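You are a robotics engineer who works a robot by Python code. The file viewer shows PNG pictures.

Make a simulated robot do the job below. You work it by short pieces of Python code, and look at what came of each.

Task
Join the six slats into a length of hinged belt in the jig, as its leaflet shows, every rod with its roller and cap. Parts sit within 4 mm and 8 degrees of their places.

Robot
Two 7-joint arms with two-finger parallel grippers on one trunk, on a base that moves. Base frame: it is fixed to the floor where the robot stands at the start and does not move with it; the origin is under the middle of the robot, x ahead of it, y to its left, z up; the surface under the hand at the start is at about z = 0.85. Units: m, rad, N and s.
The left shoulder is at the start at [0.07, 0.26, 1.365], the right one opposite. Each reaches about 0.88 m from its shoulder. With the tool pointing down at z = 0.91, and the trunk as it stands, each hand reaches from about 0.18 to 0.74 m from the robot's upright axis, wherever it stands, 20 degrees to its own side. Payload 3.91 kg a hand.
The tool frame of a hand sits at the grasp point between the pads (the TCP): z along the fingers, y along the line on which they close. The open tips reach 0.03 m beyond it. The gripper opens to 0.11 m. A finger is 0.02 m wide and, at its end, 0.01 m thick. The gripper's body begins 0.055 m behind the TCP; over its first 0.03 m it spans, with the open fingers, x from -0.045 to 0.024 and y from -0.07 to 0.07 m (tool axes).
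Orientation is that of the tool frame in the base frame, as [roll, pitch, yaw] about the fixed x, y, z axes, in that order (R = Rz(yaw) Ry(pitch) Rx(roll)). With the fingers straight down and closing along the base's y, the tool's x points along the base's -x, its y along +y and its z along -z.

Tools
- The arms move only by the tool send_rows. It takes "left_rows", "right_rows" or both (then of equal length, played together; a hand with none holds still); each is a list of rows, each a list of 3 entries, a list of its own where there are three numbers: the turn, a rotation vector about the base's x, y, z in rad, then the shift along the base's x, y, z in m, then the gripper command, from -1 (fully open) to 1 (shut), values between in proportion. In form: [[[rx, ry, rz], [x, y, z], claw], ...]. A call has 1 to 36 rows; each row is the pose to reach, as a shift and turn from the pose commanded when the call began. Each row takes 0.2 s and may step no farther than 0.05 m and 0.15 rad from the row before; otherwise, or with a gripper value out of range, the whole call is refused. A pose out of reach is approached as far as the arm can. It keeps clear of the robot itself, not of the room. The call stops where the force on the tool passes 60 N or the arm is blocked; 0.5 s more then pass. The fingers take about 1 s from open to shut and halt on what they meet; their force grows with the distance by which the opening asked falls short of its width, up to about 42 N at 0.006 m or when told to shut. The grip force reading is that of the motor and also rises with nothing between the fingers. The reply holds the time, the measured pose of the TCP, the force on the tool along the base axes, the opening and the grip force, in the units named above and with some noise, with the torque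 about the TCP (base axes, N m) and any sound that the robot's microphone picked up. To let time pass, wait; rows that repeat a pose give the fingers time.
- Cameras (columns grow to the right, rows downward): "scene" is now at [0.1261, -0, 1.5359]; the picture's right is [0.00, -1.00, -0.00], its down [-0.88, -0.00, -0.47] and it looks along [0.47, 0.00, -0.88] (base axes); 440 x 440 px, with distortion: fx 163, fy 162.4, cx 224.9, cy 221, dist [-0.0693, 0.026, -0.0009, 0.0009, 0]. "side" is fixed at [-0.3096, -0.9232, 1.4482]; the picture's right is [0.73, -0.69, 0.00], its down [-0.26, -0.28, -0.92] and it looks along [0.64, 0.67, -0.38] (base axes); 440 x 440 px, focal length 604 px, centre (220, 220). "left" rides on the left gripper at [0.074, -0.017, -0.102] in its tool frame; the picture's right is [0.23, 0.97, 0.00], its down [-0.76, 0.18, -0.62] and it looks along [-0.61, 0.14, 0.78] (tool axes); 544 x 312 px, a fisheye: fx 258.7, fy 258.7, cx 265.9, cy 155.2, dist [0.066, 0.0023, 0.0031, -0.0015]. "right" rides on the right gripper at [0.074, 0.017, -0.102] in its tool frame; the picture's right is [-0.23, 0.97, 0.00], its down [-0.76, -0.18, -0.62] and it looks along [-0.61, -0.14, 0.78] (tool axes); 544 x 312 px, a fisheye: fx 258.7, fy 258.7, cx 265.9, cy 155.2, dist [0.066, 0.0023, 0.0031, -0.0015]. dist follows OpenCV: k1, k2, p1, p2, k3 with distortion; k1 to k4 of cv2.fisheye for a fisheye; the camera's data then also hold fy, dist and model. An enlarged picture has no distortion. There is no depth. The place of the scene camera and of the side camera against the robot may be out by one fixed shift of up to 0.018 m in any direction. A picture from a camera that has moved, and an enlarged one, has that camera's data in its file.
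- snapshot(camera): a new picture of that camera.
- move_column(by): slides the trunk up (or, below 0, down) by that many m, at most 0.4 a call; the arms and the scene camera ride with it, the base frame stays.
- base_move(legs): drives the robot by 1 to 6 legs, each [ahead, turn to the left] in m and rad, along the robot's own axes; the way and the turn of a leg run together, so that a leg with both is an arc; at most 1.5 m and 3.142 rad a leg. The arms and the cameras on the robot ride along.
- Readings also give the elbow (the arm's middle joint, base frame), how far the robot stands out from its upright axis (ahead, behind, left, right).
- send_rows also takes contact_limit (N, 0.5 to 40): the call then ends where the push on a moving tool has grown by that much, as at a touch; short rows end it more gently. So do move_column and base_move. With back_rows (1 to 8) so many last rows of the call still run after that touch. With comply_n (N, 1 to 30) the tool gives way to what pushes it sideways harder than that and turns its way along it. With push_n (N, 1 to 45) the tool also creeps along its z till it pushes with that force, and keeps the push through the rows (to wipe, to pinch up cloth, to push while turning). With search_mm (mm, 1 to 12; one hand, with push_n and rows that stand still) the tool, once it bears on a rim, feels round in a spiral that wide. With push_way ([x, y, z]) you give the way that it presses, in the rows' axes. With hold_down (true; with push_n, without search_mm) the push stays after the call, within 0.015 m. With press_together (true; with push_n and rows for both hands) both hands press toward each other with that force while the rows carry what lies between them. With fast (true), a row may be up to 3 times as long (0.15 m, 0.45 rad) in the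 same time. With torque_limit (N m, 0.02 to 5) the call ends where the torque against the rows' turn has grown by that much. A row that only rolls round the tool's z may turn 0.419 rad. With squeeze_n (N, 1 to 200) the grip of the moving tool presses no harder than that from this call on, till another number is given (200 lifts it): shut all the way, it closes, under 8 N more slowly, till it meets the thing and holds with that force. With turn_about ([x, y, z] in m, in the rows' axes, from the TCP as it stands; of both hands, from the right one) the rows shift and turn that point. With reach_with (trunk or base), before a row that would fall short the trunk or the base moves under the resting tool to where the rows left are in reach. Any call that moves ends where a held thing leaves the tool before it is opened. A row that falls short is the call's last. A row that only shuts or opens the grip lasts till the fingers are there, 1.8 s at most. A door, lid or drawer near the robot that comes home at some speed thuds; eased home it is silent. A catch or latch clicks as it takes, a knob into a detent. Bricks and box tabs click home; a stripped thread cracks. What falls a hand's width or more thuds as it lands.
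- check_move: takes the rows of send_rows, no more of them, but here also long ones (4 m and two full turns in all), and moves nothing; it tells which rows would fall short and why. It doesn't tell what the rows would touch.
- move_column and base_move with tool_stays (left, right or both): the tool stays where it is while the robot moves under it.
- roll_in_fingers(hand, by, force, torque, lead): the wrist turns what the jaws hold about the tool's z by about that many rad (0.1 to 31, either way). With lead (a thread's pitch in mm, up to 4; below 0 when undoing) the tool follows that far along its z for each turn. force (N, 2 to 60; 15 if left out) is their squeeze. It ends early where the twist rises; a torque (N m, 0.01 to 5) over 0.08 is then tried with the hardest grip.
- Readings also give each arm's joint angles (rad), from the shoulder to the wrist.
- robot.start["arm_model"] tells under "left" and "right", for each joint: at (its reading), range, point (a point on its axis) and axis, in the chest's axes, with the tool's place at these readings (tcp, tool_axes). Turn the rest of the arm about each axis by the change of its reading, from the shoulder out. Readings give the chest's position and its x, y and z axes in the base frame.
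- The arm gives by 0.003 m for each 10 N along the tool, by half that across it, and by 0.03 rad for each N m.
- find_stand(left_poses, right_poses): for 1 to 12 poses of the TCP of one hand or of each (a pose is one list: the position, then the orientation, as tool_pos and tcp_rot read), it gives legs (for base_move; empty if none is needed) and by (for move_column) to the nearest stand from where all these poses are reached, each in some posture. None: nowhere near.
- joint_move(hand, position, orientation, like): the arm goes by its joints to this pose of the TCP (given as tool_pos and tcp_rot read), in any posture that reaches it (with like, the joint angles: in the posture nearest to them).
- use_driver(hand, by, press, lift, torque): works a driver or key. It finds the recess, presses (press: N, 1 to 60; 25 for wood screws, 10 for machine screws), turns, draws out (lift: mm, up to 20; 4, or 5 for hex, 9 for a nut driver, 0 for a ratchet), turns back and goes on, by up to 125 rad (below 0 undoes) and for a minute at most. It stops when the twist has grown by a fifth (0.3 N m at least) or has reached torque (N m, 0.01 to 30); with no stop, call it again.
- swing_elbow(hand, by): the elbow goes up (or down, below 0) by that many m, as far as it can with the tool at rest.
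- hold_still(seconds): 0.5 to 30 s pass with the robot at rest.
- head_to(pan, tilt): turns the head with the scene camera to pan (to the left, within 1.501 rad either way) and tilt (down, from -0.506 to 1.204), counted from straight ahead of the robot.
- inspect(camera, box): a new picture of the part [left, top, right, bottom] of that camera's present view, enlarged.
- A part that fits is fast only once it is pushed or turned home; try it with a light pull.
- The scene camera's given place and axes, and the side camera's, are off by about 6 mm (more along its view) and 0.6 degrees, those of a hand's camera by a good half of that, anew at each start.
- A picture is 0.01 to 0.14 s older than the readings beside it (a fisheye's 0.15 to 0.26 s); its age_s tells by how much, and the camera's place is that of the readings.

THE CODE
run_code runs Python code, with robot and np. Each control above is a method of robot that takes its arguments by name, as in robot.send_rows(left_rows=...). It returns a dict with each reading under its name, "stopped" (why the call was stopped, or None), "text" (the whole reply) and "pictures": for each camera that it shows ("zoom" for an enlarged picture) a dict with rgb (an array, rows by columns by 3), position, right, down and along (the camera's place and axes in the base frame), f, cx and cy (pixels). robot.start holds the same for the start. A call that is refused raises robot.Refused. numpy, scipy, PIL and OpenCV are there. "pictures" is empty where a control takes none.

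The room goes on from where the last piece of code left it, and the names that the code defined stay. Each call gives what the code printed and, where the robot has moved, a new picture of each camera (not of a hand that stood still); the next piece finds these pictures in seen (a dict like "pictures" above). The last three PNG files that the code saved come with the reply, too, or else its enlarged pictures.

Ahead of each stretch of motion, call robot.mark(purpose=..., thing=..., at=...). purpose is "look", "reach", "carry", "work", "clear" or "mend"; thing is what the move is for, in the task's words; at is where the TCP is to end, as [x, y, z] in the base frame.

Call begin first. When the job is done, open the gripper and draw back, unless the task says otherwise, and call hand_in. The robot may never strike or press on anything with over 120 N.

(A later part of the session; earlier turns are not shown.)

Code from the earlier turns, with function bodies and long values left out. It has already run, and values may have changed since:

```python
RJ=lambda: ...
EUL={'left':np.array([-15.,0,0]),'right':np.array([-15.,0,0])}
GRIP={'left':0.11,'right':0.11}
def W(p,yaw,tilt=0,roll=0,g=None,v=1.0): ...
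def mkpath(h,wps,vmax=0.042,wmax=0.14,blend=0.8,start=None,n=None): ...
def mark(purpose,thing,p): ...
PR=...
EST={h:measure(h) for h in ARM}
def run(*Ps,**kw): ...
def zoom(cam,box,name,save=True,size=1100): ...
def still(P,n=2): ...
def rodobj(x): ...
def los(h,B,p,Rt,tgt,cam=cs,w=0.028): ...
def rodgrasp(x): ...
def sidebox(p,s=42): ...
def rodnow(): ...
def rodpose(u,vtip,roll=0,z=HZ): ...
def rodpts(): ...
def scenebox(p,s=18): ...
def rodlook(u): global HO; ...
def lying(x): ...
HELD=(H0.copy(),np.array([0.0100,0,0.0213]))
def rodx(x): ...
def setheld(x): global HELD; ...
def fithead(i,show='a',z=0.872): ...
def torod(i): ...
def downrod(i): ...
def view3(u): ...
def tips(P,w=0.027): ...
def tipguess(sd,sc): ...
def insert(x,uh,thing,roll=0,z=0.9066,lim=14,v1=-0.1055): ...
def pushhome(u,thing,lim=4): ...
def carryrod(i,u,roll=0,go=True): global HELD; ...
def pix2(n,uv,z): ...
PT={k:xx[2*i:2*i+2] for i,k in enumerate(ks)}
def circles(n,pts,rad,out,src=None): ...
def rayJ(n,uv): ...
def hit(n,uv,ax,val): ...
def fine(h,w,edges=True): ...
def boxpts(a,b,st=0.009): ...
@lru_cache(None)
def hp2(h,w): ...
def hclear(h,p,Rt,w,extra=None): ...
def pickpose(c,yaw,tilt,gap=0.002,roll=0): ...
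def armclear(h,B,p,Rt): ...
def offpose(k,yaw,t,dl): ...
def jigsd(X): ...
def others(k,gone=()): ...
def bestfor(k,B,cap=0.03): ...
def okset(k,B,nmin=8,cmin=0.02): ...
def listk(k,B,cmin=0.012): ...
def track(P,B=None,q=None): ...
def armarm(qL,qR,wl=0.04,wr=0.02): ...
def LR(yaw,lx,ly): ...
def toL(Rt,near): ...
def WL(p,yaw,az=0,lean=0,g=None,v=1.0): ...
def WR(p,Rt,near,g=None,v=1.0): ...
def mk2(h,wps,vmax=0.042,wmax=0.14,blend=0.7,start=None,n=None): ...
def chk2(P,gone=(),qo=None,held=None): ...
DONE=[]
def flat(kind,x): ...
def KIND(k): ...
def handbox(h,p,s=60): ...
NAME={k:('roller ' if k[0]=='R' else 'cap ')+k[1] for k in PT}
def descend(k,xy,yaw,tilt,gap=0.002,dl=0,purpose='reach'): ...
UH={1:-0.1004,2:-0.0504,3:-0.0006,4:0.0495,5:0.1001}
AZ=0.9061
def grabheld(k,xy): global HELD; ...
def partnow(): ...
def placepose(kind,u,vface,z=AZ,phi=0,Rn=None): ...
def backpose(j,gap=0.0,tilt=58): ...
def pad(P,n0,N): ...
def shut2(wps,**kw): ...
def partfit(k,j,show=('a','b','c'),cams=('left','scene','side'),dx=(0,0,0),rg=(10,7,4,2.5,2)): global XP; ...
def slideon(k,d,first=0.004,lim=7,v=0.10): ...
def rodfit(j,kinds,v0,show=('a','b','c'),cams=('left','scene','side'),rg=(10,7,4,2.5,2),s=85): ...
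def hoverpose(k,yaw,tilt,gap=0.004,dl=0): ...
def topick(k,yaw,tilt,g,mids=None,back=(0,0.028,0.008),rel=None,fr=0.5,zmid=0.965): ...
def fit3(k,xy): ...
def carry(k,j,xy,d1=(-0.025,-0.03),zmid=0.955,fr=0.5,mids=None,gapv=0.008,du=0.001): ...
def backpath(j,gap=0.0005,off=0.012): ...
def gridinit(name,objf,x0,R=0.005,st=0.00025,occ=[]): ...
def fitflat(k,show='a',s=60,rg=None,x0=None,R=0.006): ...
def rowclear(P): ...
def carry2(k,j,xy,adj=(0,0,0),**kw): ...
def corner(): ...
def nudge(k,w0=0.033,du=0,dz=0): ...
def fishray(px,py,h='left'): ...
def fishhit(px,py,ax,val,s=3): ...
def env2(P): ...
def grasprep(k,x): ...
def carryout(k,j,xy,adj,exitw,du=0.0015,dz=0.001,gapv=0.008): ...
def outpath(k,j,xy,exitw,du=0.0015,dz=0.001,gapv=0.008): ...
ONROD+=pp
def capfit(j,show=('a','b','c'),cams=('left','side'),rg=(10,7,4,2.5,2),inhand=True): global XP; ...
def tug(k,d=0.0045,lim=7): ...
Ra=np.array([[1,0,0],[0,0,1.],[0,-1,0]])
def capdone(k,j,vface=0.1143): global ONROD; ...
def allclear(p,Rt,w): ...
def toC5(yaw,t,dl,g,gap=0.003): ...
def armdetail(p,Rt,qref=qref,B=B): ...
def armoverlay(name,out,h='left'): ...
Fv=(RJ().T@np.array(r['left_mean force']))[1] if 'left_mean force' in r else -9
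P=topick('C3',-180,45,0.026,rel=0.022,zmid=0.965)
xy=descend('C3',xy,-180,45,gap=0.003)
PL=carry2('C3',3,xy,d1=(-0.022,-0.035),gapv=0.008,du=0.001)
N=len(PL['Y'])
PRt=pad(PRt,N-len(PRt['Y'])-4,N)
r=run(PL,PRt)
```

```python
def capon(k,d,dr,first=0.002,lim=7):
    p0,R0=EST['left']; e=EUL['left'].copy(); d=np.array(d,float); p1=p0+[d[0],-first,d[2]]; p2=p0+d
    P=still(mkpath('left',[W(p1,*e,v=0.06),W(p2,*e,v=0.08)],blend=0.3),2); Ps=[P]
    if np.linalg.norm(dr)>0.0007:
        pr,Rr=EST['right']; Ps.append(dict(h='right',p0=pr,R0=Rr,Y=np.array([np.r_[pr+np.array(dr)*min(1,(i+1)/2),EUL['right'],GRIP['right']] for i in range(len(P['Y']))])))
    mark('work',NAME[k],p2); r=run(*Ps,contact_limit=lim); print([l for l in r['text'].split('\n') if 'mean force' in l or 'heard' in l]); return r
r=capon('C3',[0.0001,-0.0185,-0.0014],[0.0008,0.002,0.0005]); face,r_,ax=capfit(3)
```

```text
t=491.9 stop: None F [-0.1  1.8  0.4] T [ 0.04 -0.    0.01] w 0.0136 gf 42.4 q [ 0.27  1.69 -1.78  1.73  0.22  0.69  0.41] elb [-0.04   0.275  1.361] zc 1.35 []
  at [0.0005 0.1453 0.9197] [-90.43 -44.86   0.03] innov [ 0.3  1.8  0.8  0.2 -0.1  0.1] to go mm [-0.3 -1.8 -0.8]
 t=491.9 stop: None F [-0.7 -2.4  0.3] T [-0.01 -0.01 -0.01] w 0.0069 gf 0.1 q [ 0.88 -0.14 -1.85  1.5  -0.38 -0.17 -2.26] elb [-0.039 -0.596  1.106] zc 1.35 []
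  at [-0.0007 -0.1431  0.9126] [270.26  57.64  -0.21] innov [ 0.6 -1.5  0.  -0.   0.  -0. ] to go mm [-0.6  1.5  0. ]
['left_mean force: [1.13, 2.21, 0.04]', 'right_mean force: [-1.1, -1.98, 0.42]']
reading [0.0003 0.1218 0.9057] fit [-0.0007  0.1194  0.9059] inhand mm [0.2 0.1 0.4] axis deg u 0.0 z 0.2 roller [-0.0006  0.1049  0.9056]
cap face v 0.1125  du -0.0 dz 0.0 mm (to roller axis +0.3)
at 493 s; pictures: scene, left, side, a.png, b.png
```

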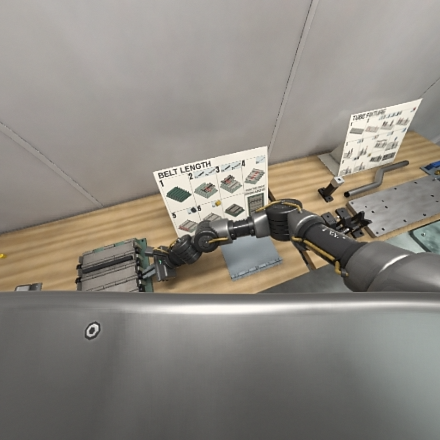

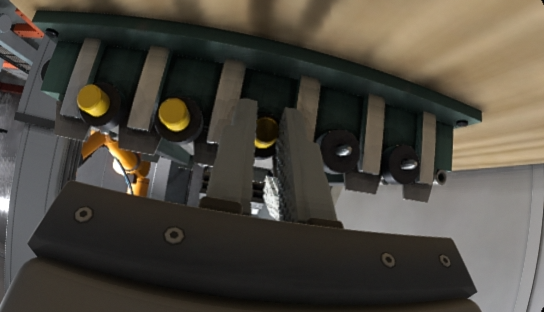

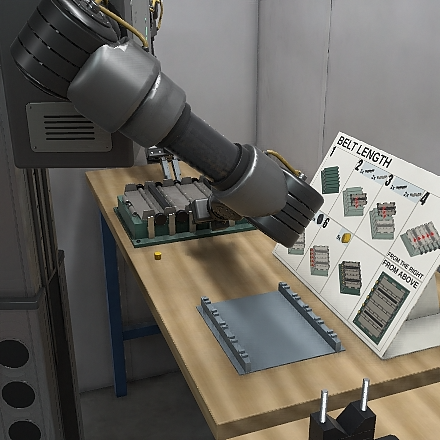

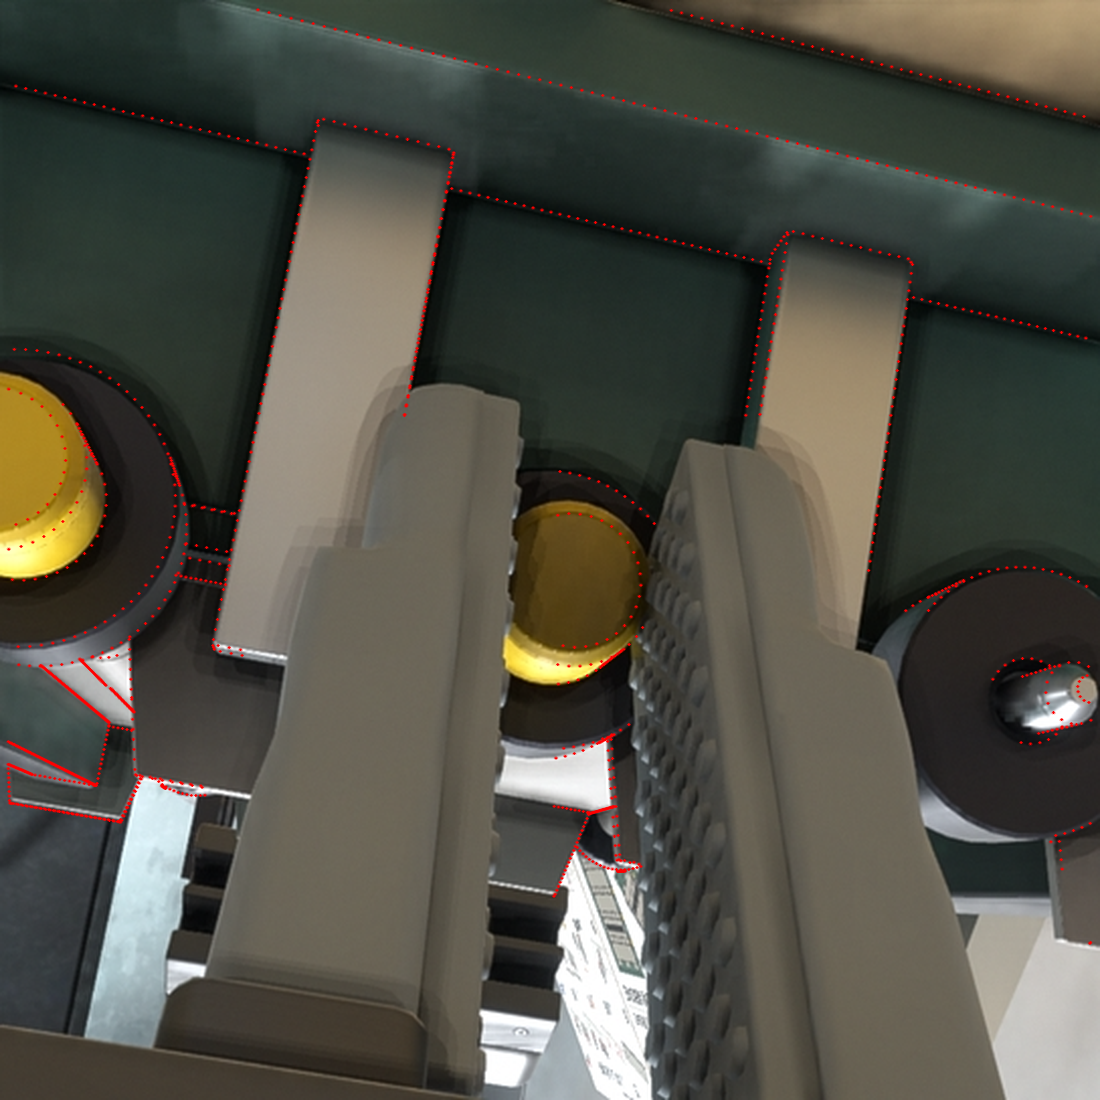

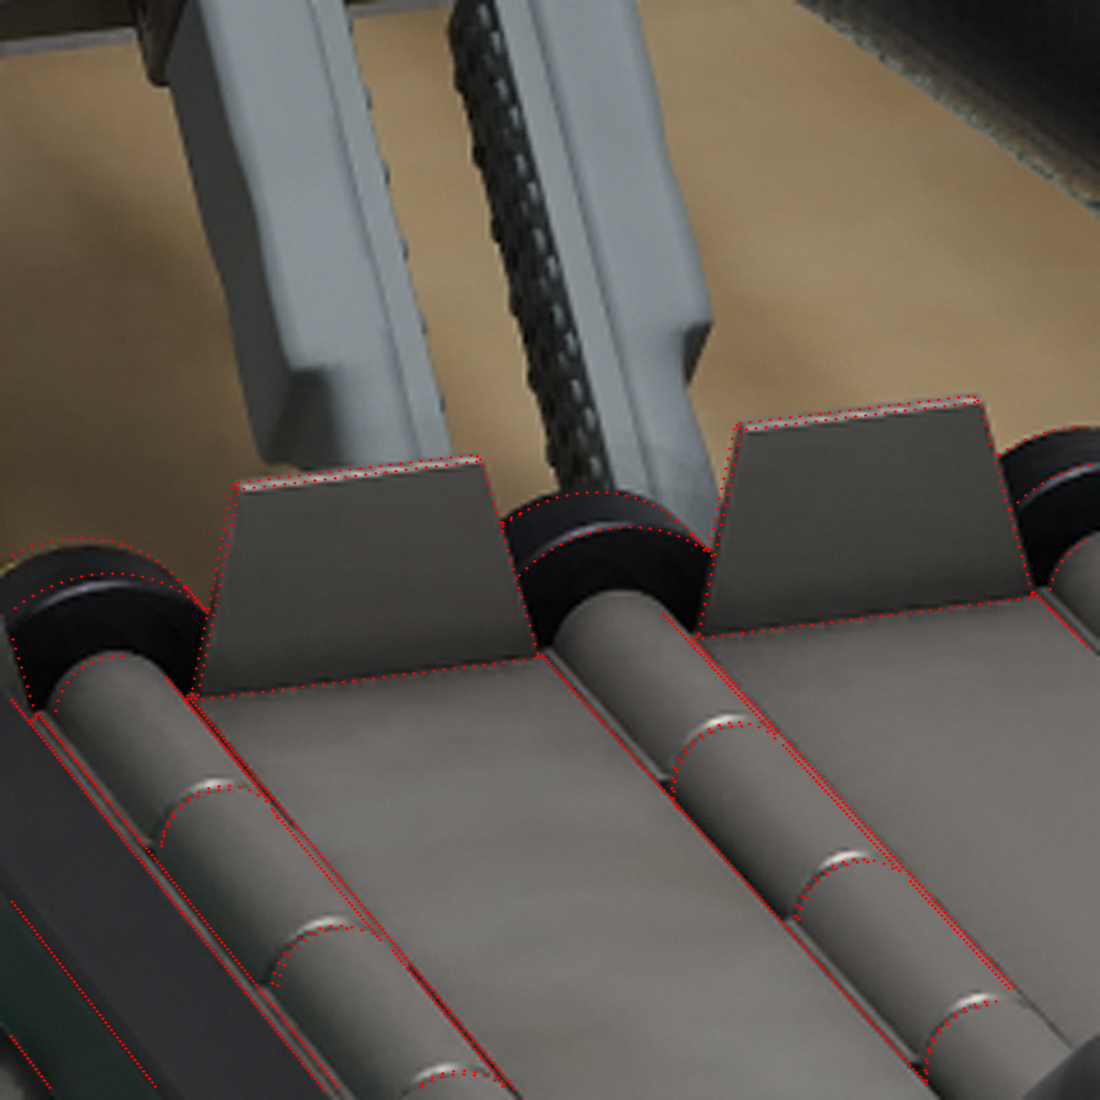

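```python
def squeeze(k,dl=0.002,dr=0.003,lim=12):
    pl,Rl=EST['left']; pr,Rr=EST['right']; s=[0.35,0.7,1,1,1]
    Pl=dict(h='left',p0=pl,R0=Rl,Y=np.array([np.r_[pl+[0,-dl*a,0],EUL['left'],0.0] for a in s])); Pr=dict(h='right',p0=pr,R0=Rr,Y=np.array([np.r_[pr+[0,dr*a,0],EUL['right'],GRIP['right']] for a in s]))
    mark('work',NAME[k],Pl['Y'][-1,:3]); r=run(Pl,Pr,contact_limit=lim); print([l for l in r['text'].split('\n') if 'mean force' in l or 'heard' in l]); return r
r=squeeze('C3'); face,r_,ax=capfit(3,show=('a',))
```

```text
t=494.8 stop: None F [1.5 9.4 0.1] T [0.07 0.02 0.01] w 0.0136 gf 42.7 q [ 0.27  1.69 -1.78  1.74  0.22  0.69  0.41] elb [-0.039  0.273  1.364] zc 1.35 ['heard: snap']
  at [0.0006 0.1453 0.9195] [-90.37 -44.46   0.21] innov [ 0.1  2.  -0.2  0.4 -0.1  0.2] to go mm [-0.1 -2.   0.2]
 t=494.8 stop: None F [-0.  -8.5  2.2] T [-0.02  0.02  0.03] w 0.0068 gf 0.1 q [ 0.88 -0.14 -1.85  1.5  -0.38 -0.17 -2.26] elb [-0.036 -0.592  1.107] zc 1.35 ['heard: snap']
  at [-0.0008 -0.1427  0.9125] [270.09  57.52  -0.15] innov [-0.1 -2.6 -0.1 -0.1 -0.  -0.2] to go mm [0.1 2.6 0.1]
['left_mean force: [3.75, 6.72, 0.03]', 'right_mean force: [-3.38, -8.14, 1.58]', 'heard: snap']
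reading [0.0005 0.1219 0.9054] fit [-0.0013  0.12    0.9063] inhand mm [0.2 0.1 0.4] axis deg u -0.1 z 0.6 roller [-0.0012  0.1053  0.9057]
cap face v 0.1131  du -0.1 dz 0.2 mm (to roller axis +0.3)
at 496 s; pictures: scene, side, a.png
```

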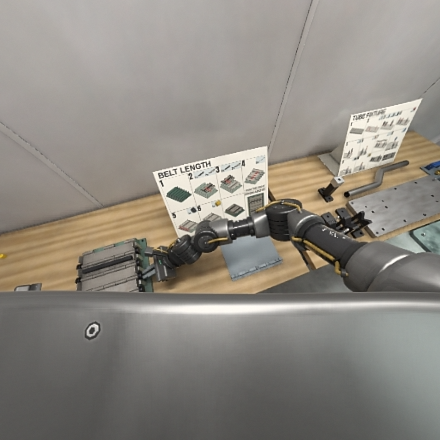

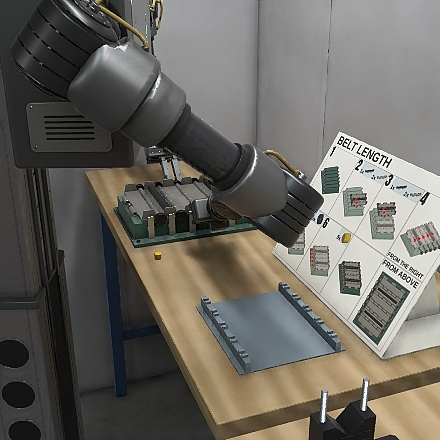

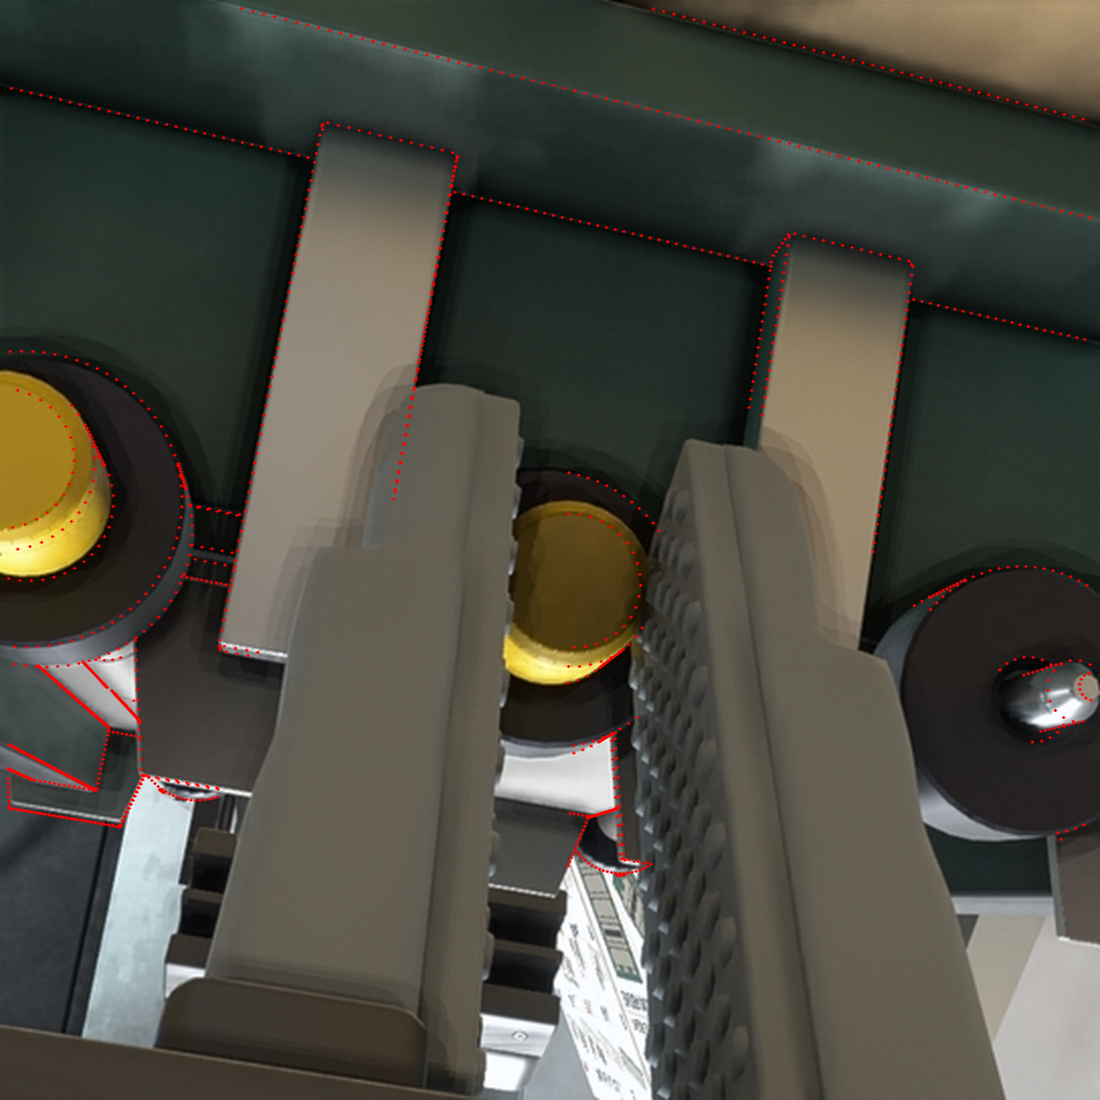

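```python
def tug2(k,d,dr,lim=15):
    pl,Rl=EST['left']; pr,Rr=EST['right']; s=[0.35,0.7,1,1,1]
    Pl=dict(h='left',p0=pl,R0=Rl,Y=np.array([np.r_[pl+[0,d*a,0],EUL['left'],0.0] for a in s])); Pr=dict(h='right',p0=pr,R0=Rr,Y=np.array([np.r_[pr+[0,-dr*a,0],EUL['right'],GRIP['right']] for a in s]))
    mark('work',NAME[k],Pl['Y'][-1,:3]); r=run(Pl,Pr,contact_limit=lim); F=RJ().T@np.array(r.get('left_mean force',r['left_contact_force'])); print('F left',F,[l for l in r['text'].split('\n') if 'heard' in l]); return F[1]
Fv=tug2('C3',0.0058,0.004)
DONE.append('C3'); capdone('C3',3,0.1148)
P=topick('C4',-157,45,0.026,rel=0.022,zmid=0.96); q=chk2(P,gone=DONE+['C4']); rowclear(P); print(hclear('left',*pickpose(PT['C4'],-157,45,0.003),0.026))
if Fv<-0.9:
    mark('reach','cap 4',P['Y'][-1,:3]); r=run(P); xy=fitflat('C4',R=0.006,s=45)
```

```text
t=497.6 stop: None F [ 0.6 -1.7  0.2] T [-0.02  0.    0.03] w 0.0136 gf 42.0 q [ 0.26  1.69 -1.78  1.72  0.24  0.7   0.41] elb [-0.038  0.272  1.362] zc 1.35 []
  at [0.0002 0.1471 0.9181] [-90.43 -45.15  -0.02] innov [-0.3 -4.  -1.4 -0.7  0.2 -0.2] to go mm [0.3 4.  1.4]
 t=497.6 stop: None F [-0.2 -0.1 -0.4] T [0.04 0.03 0.02] w 0.0069 gf 0.1 q [ 0.88 -0.14 -1.85  1.5  -0.38 -0.17 -2.26] elb [-0.034 -0.597  1.107] zc 1.35 []
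  at [-0.0001 -0.1432  0.913 ] [270.2   57.7   -0.21] innov [0.7 3.4 0.5 0.2 0.  0.2] to go mm [-0.7 -3.4 -0.5]
F left [ 0.4818 -0.7301  1.    ] []
left rows 22 nmin 8 17 hand 5.4 jig 0 arm 59 wallL 12 arms 281 j7 -0.76..0.42 | every row is in reach
['64 table', '66 table', '70 table', '77 table', '89 table', '102 table', '107 table', '112 wallL', '100 wallL', '89 wallL', '80 wallL', '72 wallL', '65 wallL', '60 wallL', '56 wallL', '52 wallL', '49 wallL', '44 wallL', '35 wallL', '31 wallL', '31 wallL', '31 wallL']
(np.float64(0.02770427392875835), 'wallL')
at 498 s; pictures: scene, side
```

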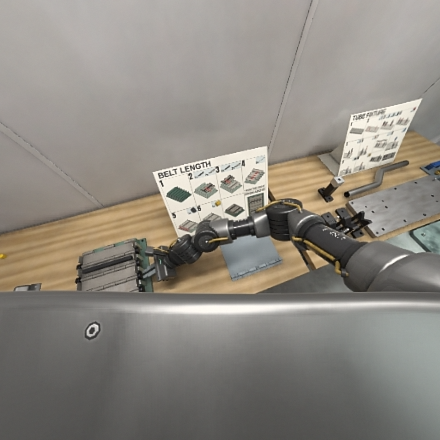

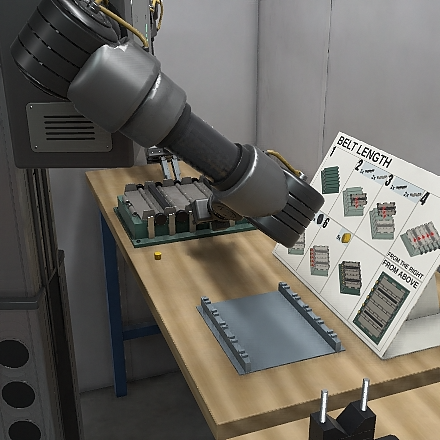

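```python
ONROD.pop(); ro=[o for o in ONROD if abs(o[2][0]-UH[3])<0.01 and o[0] is PR['roller']][0]; ro[2][1]=0.1075
face,r_,ax=capfit(3,show=('a','b')); zoom('right',[150,30,400,160],'c')
```

```text
reading [0.     0.1236 0.9042] fit [-0.0008  0.1224  0.9059] inhand mm [ 0.2 -0.   0.4] axis deg u 0.1 z -0.2 roller [-0.0008  0.1067  0.9055]
cap face v 0.1155  du -0.0 dz 0.1 mm (to roller axis +0.3)
at 506 s; pictures: a.png, b.png, c.png
```

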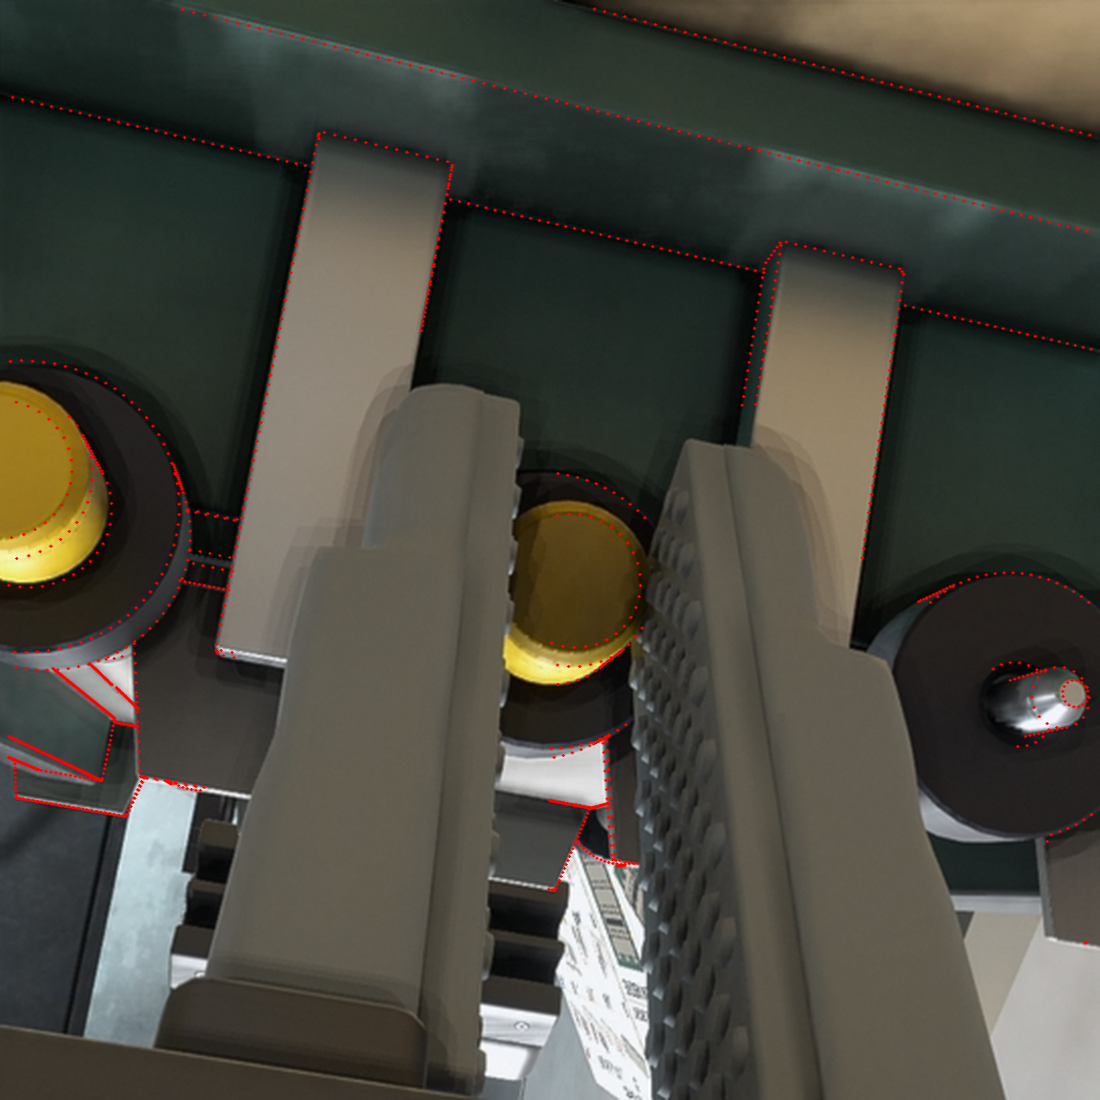

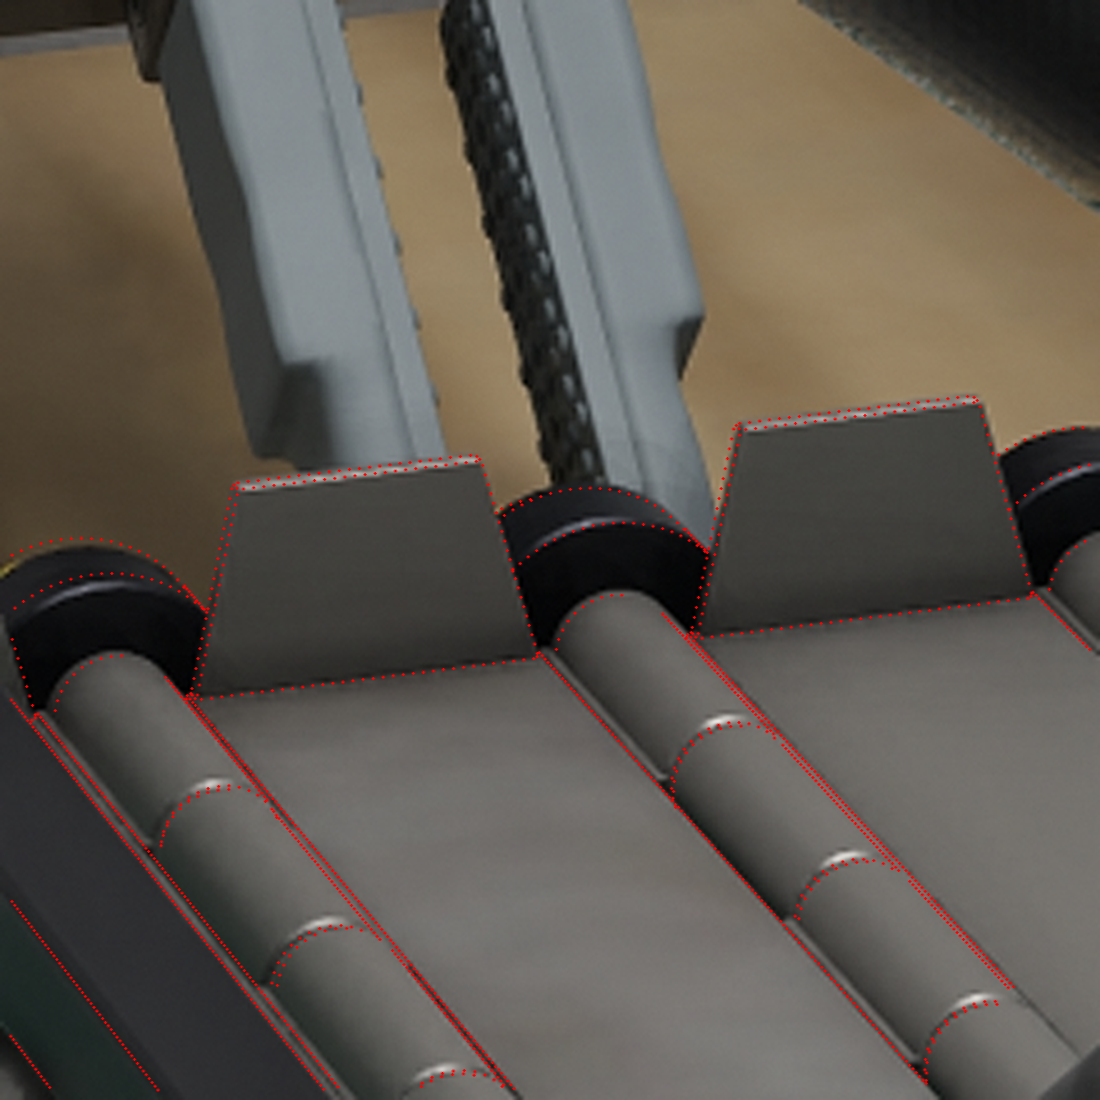

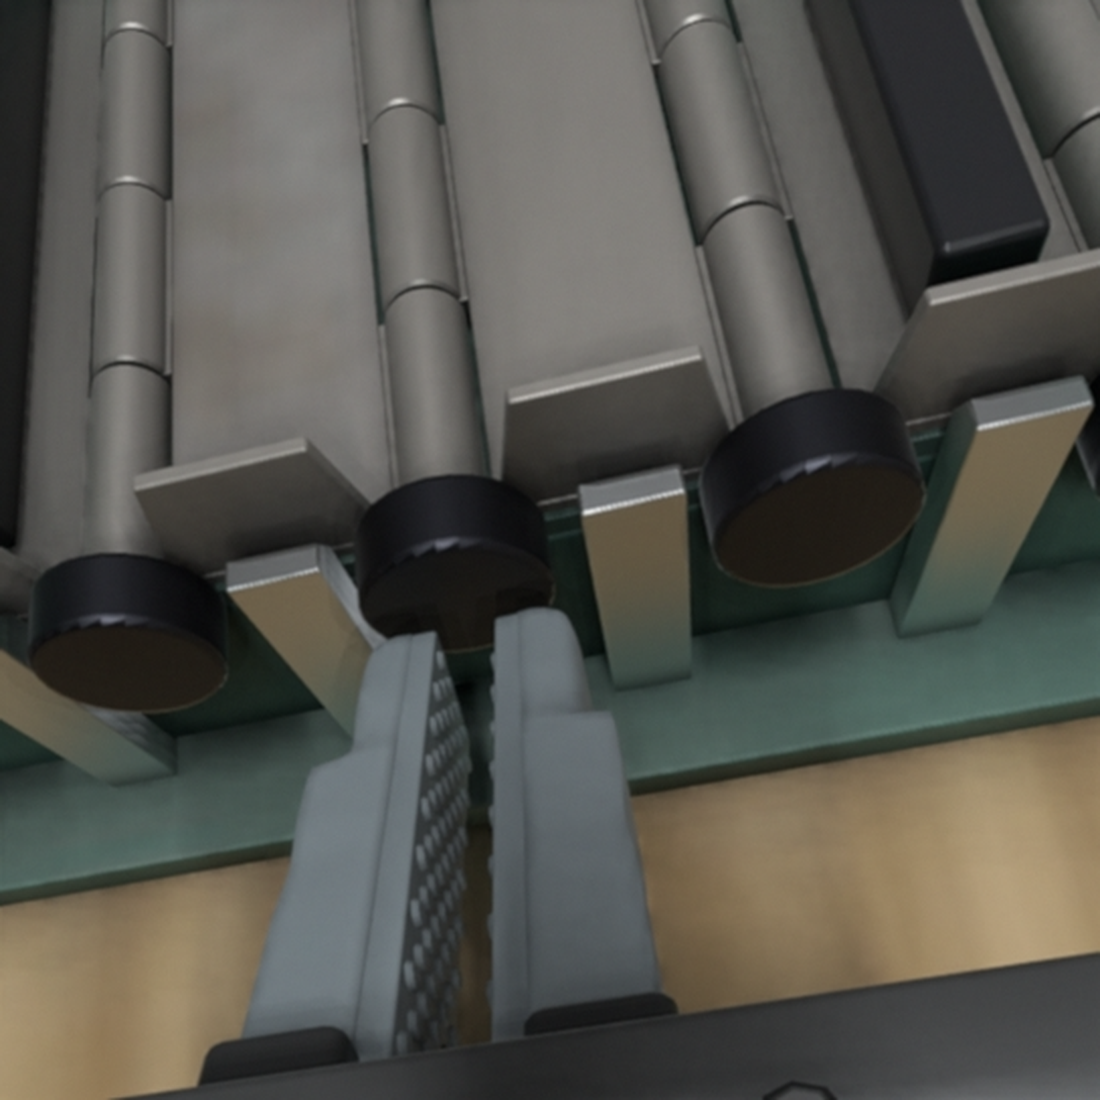

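```python
ONROD.append((PR['cap'],Ra,np.array([UH[3],0.1152+0.0069,AZ]))); ro[2][1]=0.107
for o in ONROD:
    if abs(o[2][0]-UH[2])<0.01 and o[0] is PR['roller']: o[2][1]=0.1068
mark('reach','cap 4',P['Y'][-1,:3]); r=run(P); xy=fitflat('C4',R=0.006,s=45)
```

```text
t=510.8 stop: None F [-0.1 -0.5  1.1] T [ 0.02  0.02 -0.03] w 0.0254 gf 0.1 q [ 0.2   1.5  -1.48  1.04  0.3  -0.05 -0.85] elb [-0.018  0.262  1.296] zc 1.35 []
  at [0.2537 0.4368 0.9178] [-157.06   45.03    0.38] innov [ 0.2  1.  -0.3 -0.2 -0.1 -0.3] to go mm [-0.2 -1.   0.3]
fit [0.2771 0.4457] sd [0.0001 0.    ] n 148 rms 0.26
C4 hand cam [0.2771 0.4457] before [0.2761 0.4453]
at 511 s; pictures: scene, left, side, a.png
```

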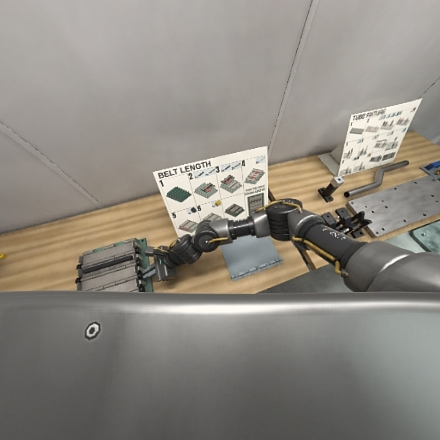

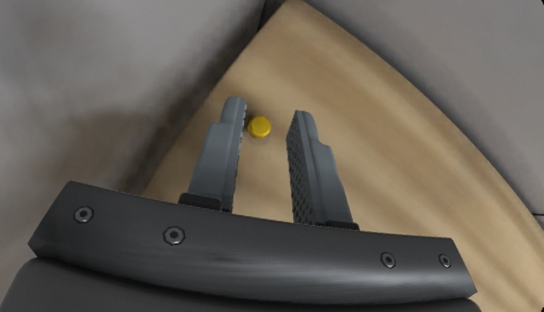

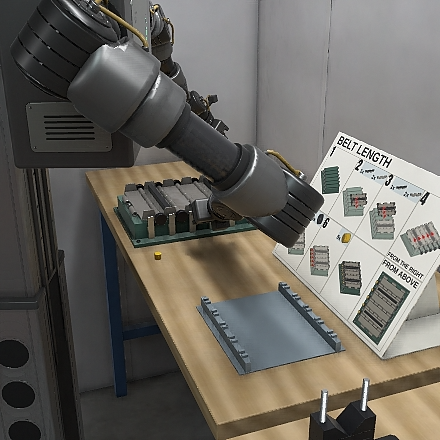

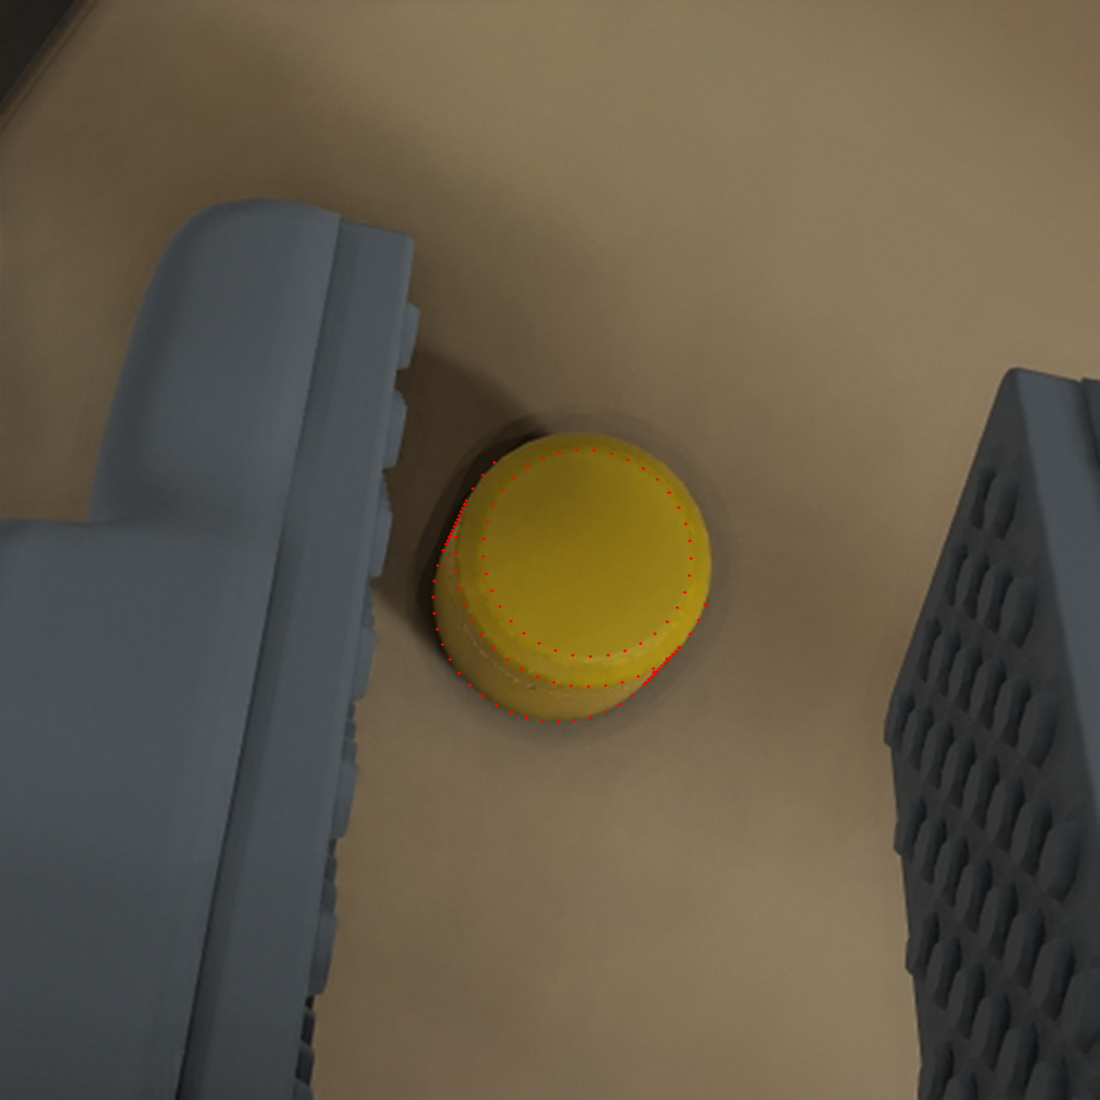

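```python
xy=descend('C4',xy,-157,45,gap=0.0035); x3=fit3('C4',xy)
PL=carry2('C4',4,xy,d1=(-0.022,-0.035),gapv=0.008,du=0.001); PRt=backpath(4,gap=0.0); N=len(PL['Y']); PRt=pad(PRt,N-len(PRt['Y'])-4,N)
q=chk2(PL,gone=DONE+['C4']); q2=chk2(PRt,gone=DONE+['C4'])
```

```text
t=513.5 stop: None F [-0.4  0.2  0.1] T [-0.04  0.01  0.04] w 0.0254 gf 0.1 q [ 0.21  1.38 -1.46  0.86  0.29  0.01 -0.85] elb [-0.011  0.246  1.25 ] zc 1.35 []
  at [0.2641 0.4391 0.8842] [-156.38   45.03    0.44] innov [-0.2 -1.2  2.2 -0.3 -0.2  0.3] to go mm [ 0.2  1.2 -2.2]
fit [0.2783 0.4439] sd [0. 0.] n 146 rms 0.35
C4 hand cam [0.2783 0.4439] before [0.2761 0.4453]
corner-axis mm: along -1.0 across -1.1 height 5.7
fit [0.2779 0.4439 0.0017] sd [0.0001 0.     0.0005] n 147 rms 0.36
3d fit [0.2779 0.4439 0.0017] corner over bench mm 4.0
held [-0.0087  0.      0.0299] [ 0.7075  0.     -0.7067]
left rows 27 nmin 9 6 hand 25.0 jig 24 arm 67 wallL 0 arms 280 j7 -0.86..0.55 | every row is in reach
right rows 27 nmin 21 22 hand -2.2 jig 22 arm 65 leaf 20 arms 279 j7 -2.25..-2.23 | every row is in reach
at 514 s; pictures: scene, left, side, a.png
```

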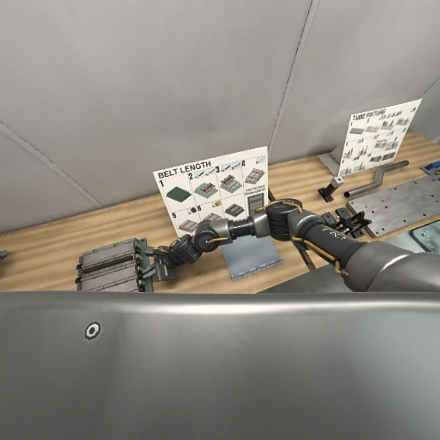

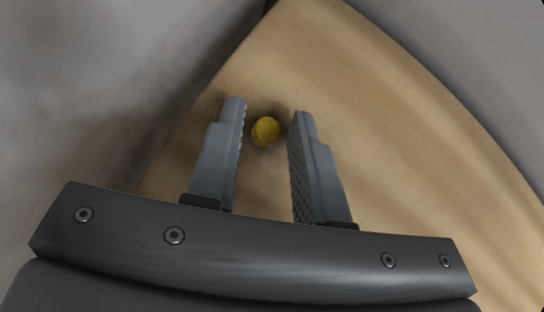

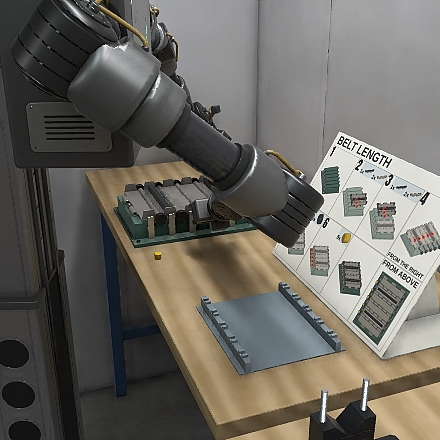

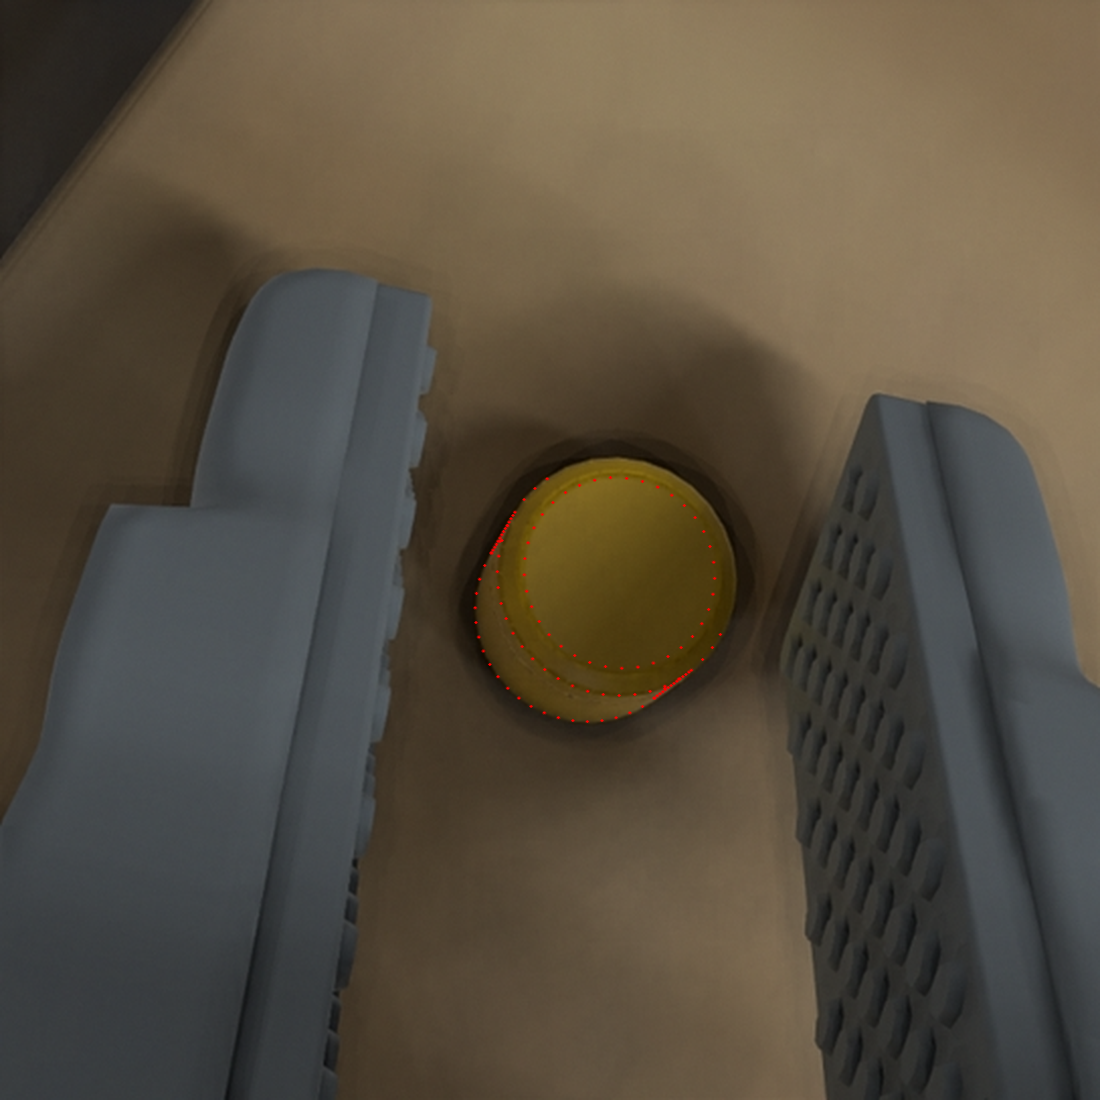

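```python
HELD=(HELD[0],HELD[1]+0.0008*HELD[0][:,2])
mark('carry','cap 4',PL['Y'][-1,:3]); r=run(PL,PRt)
if not r['stopped']: face,r_,ax=capfit(4,cams=('left','side','scene'))
```

```text
t=519.5 stop: None F [ 0.2  0.5 -0.2] T [-0.04  0.01  0.  ] w 0.0138 gf 41.8 q [ 0.33  1.66 -1.7   1.59  0.11  0.8   0.45] elb [-0.034  0.27   1.355] zc 1.352 []
  at [0.051  0.1651 0.9206] [-90.26 -44.69   0.03] innov [ 0.5 -1.4 -0.5  0.3 -0.  -0.2] to go mm [-0.5  1.4  0.5]
 t=519.5 stop: None F [ 0.8 -1.5  0.2] T [ 0.01 -0.02 -0.03] w 0.0075 gf 0.1 q [ 0.91 -0.18 -1.82  1.34 -0.39 -0.03 -2.27] elb [-0.027 -0.582  1.119] zc 1.352 []
  at [ 0.0502 -0.1417  0.9135] [269.92  58.16   0.09] innov [ 0.7  0.   0.2  0.2 -0.  -0.2] to go mm [-0.7 -0.  -0.2]
reading [0.0509 0.1387 0.9055] fit [0.0498 0.1394 0.9068] inhand mm [0.1 1.1 0.9] axis deg u 0.1 z 0.4 roller [0.0494 0.1066 0.9057]
cap face v 0.1325  du 0.3 dz 0.8 mm (to roller axis +0.3)
at 521 s; pictures: scene, right, left, side, a.png, b.png, c.png
```

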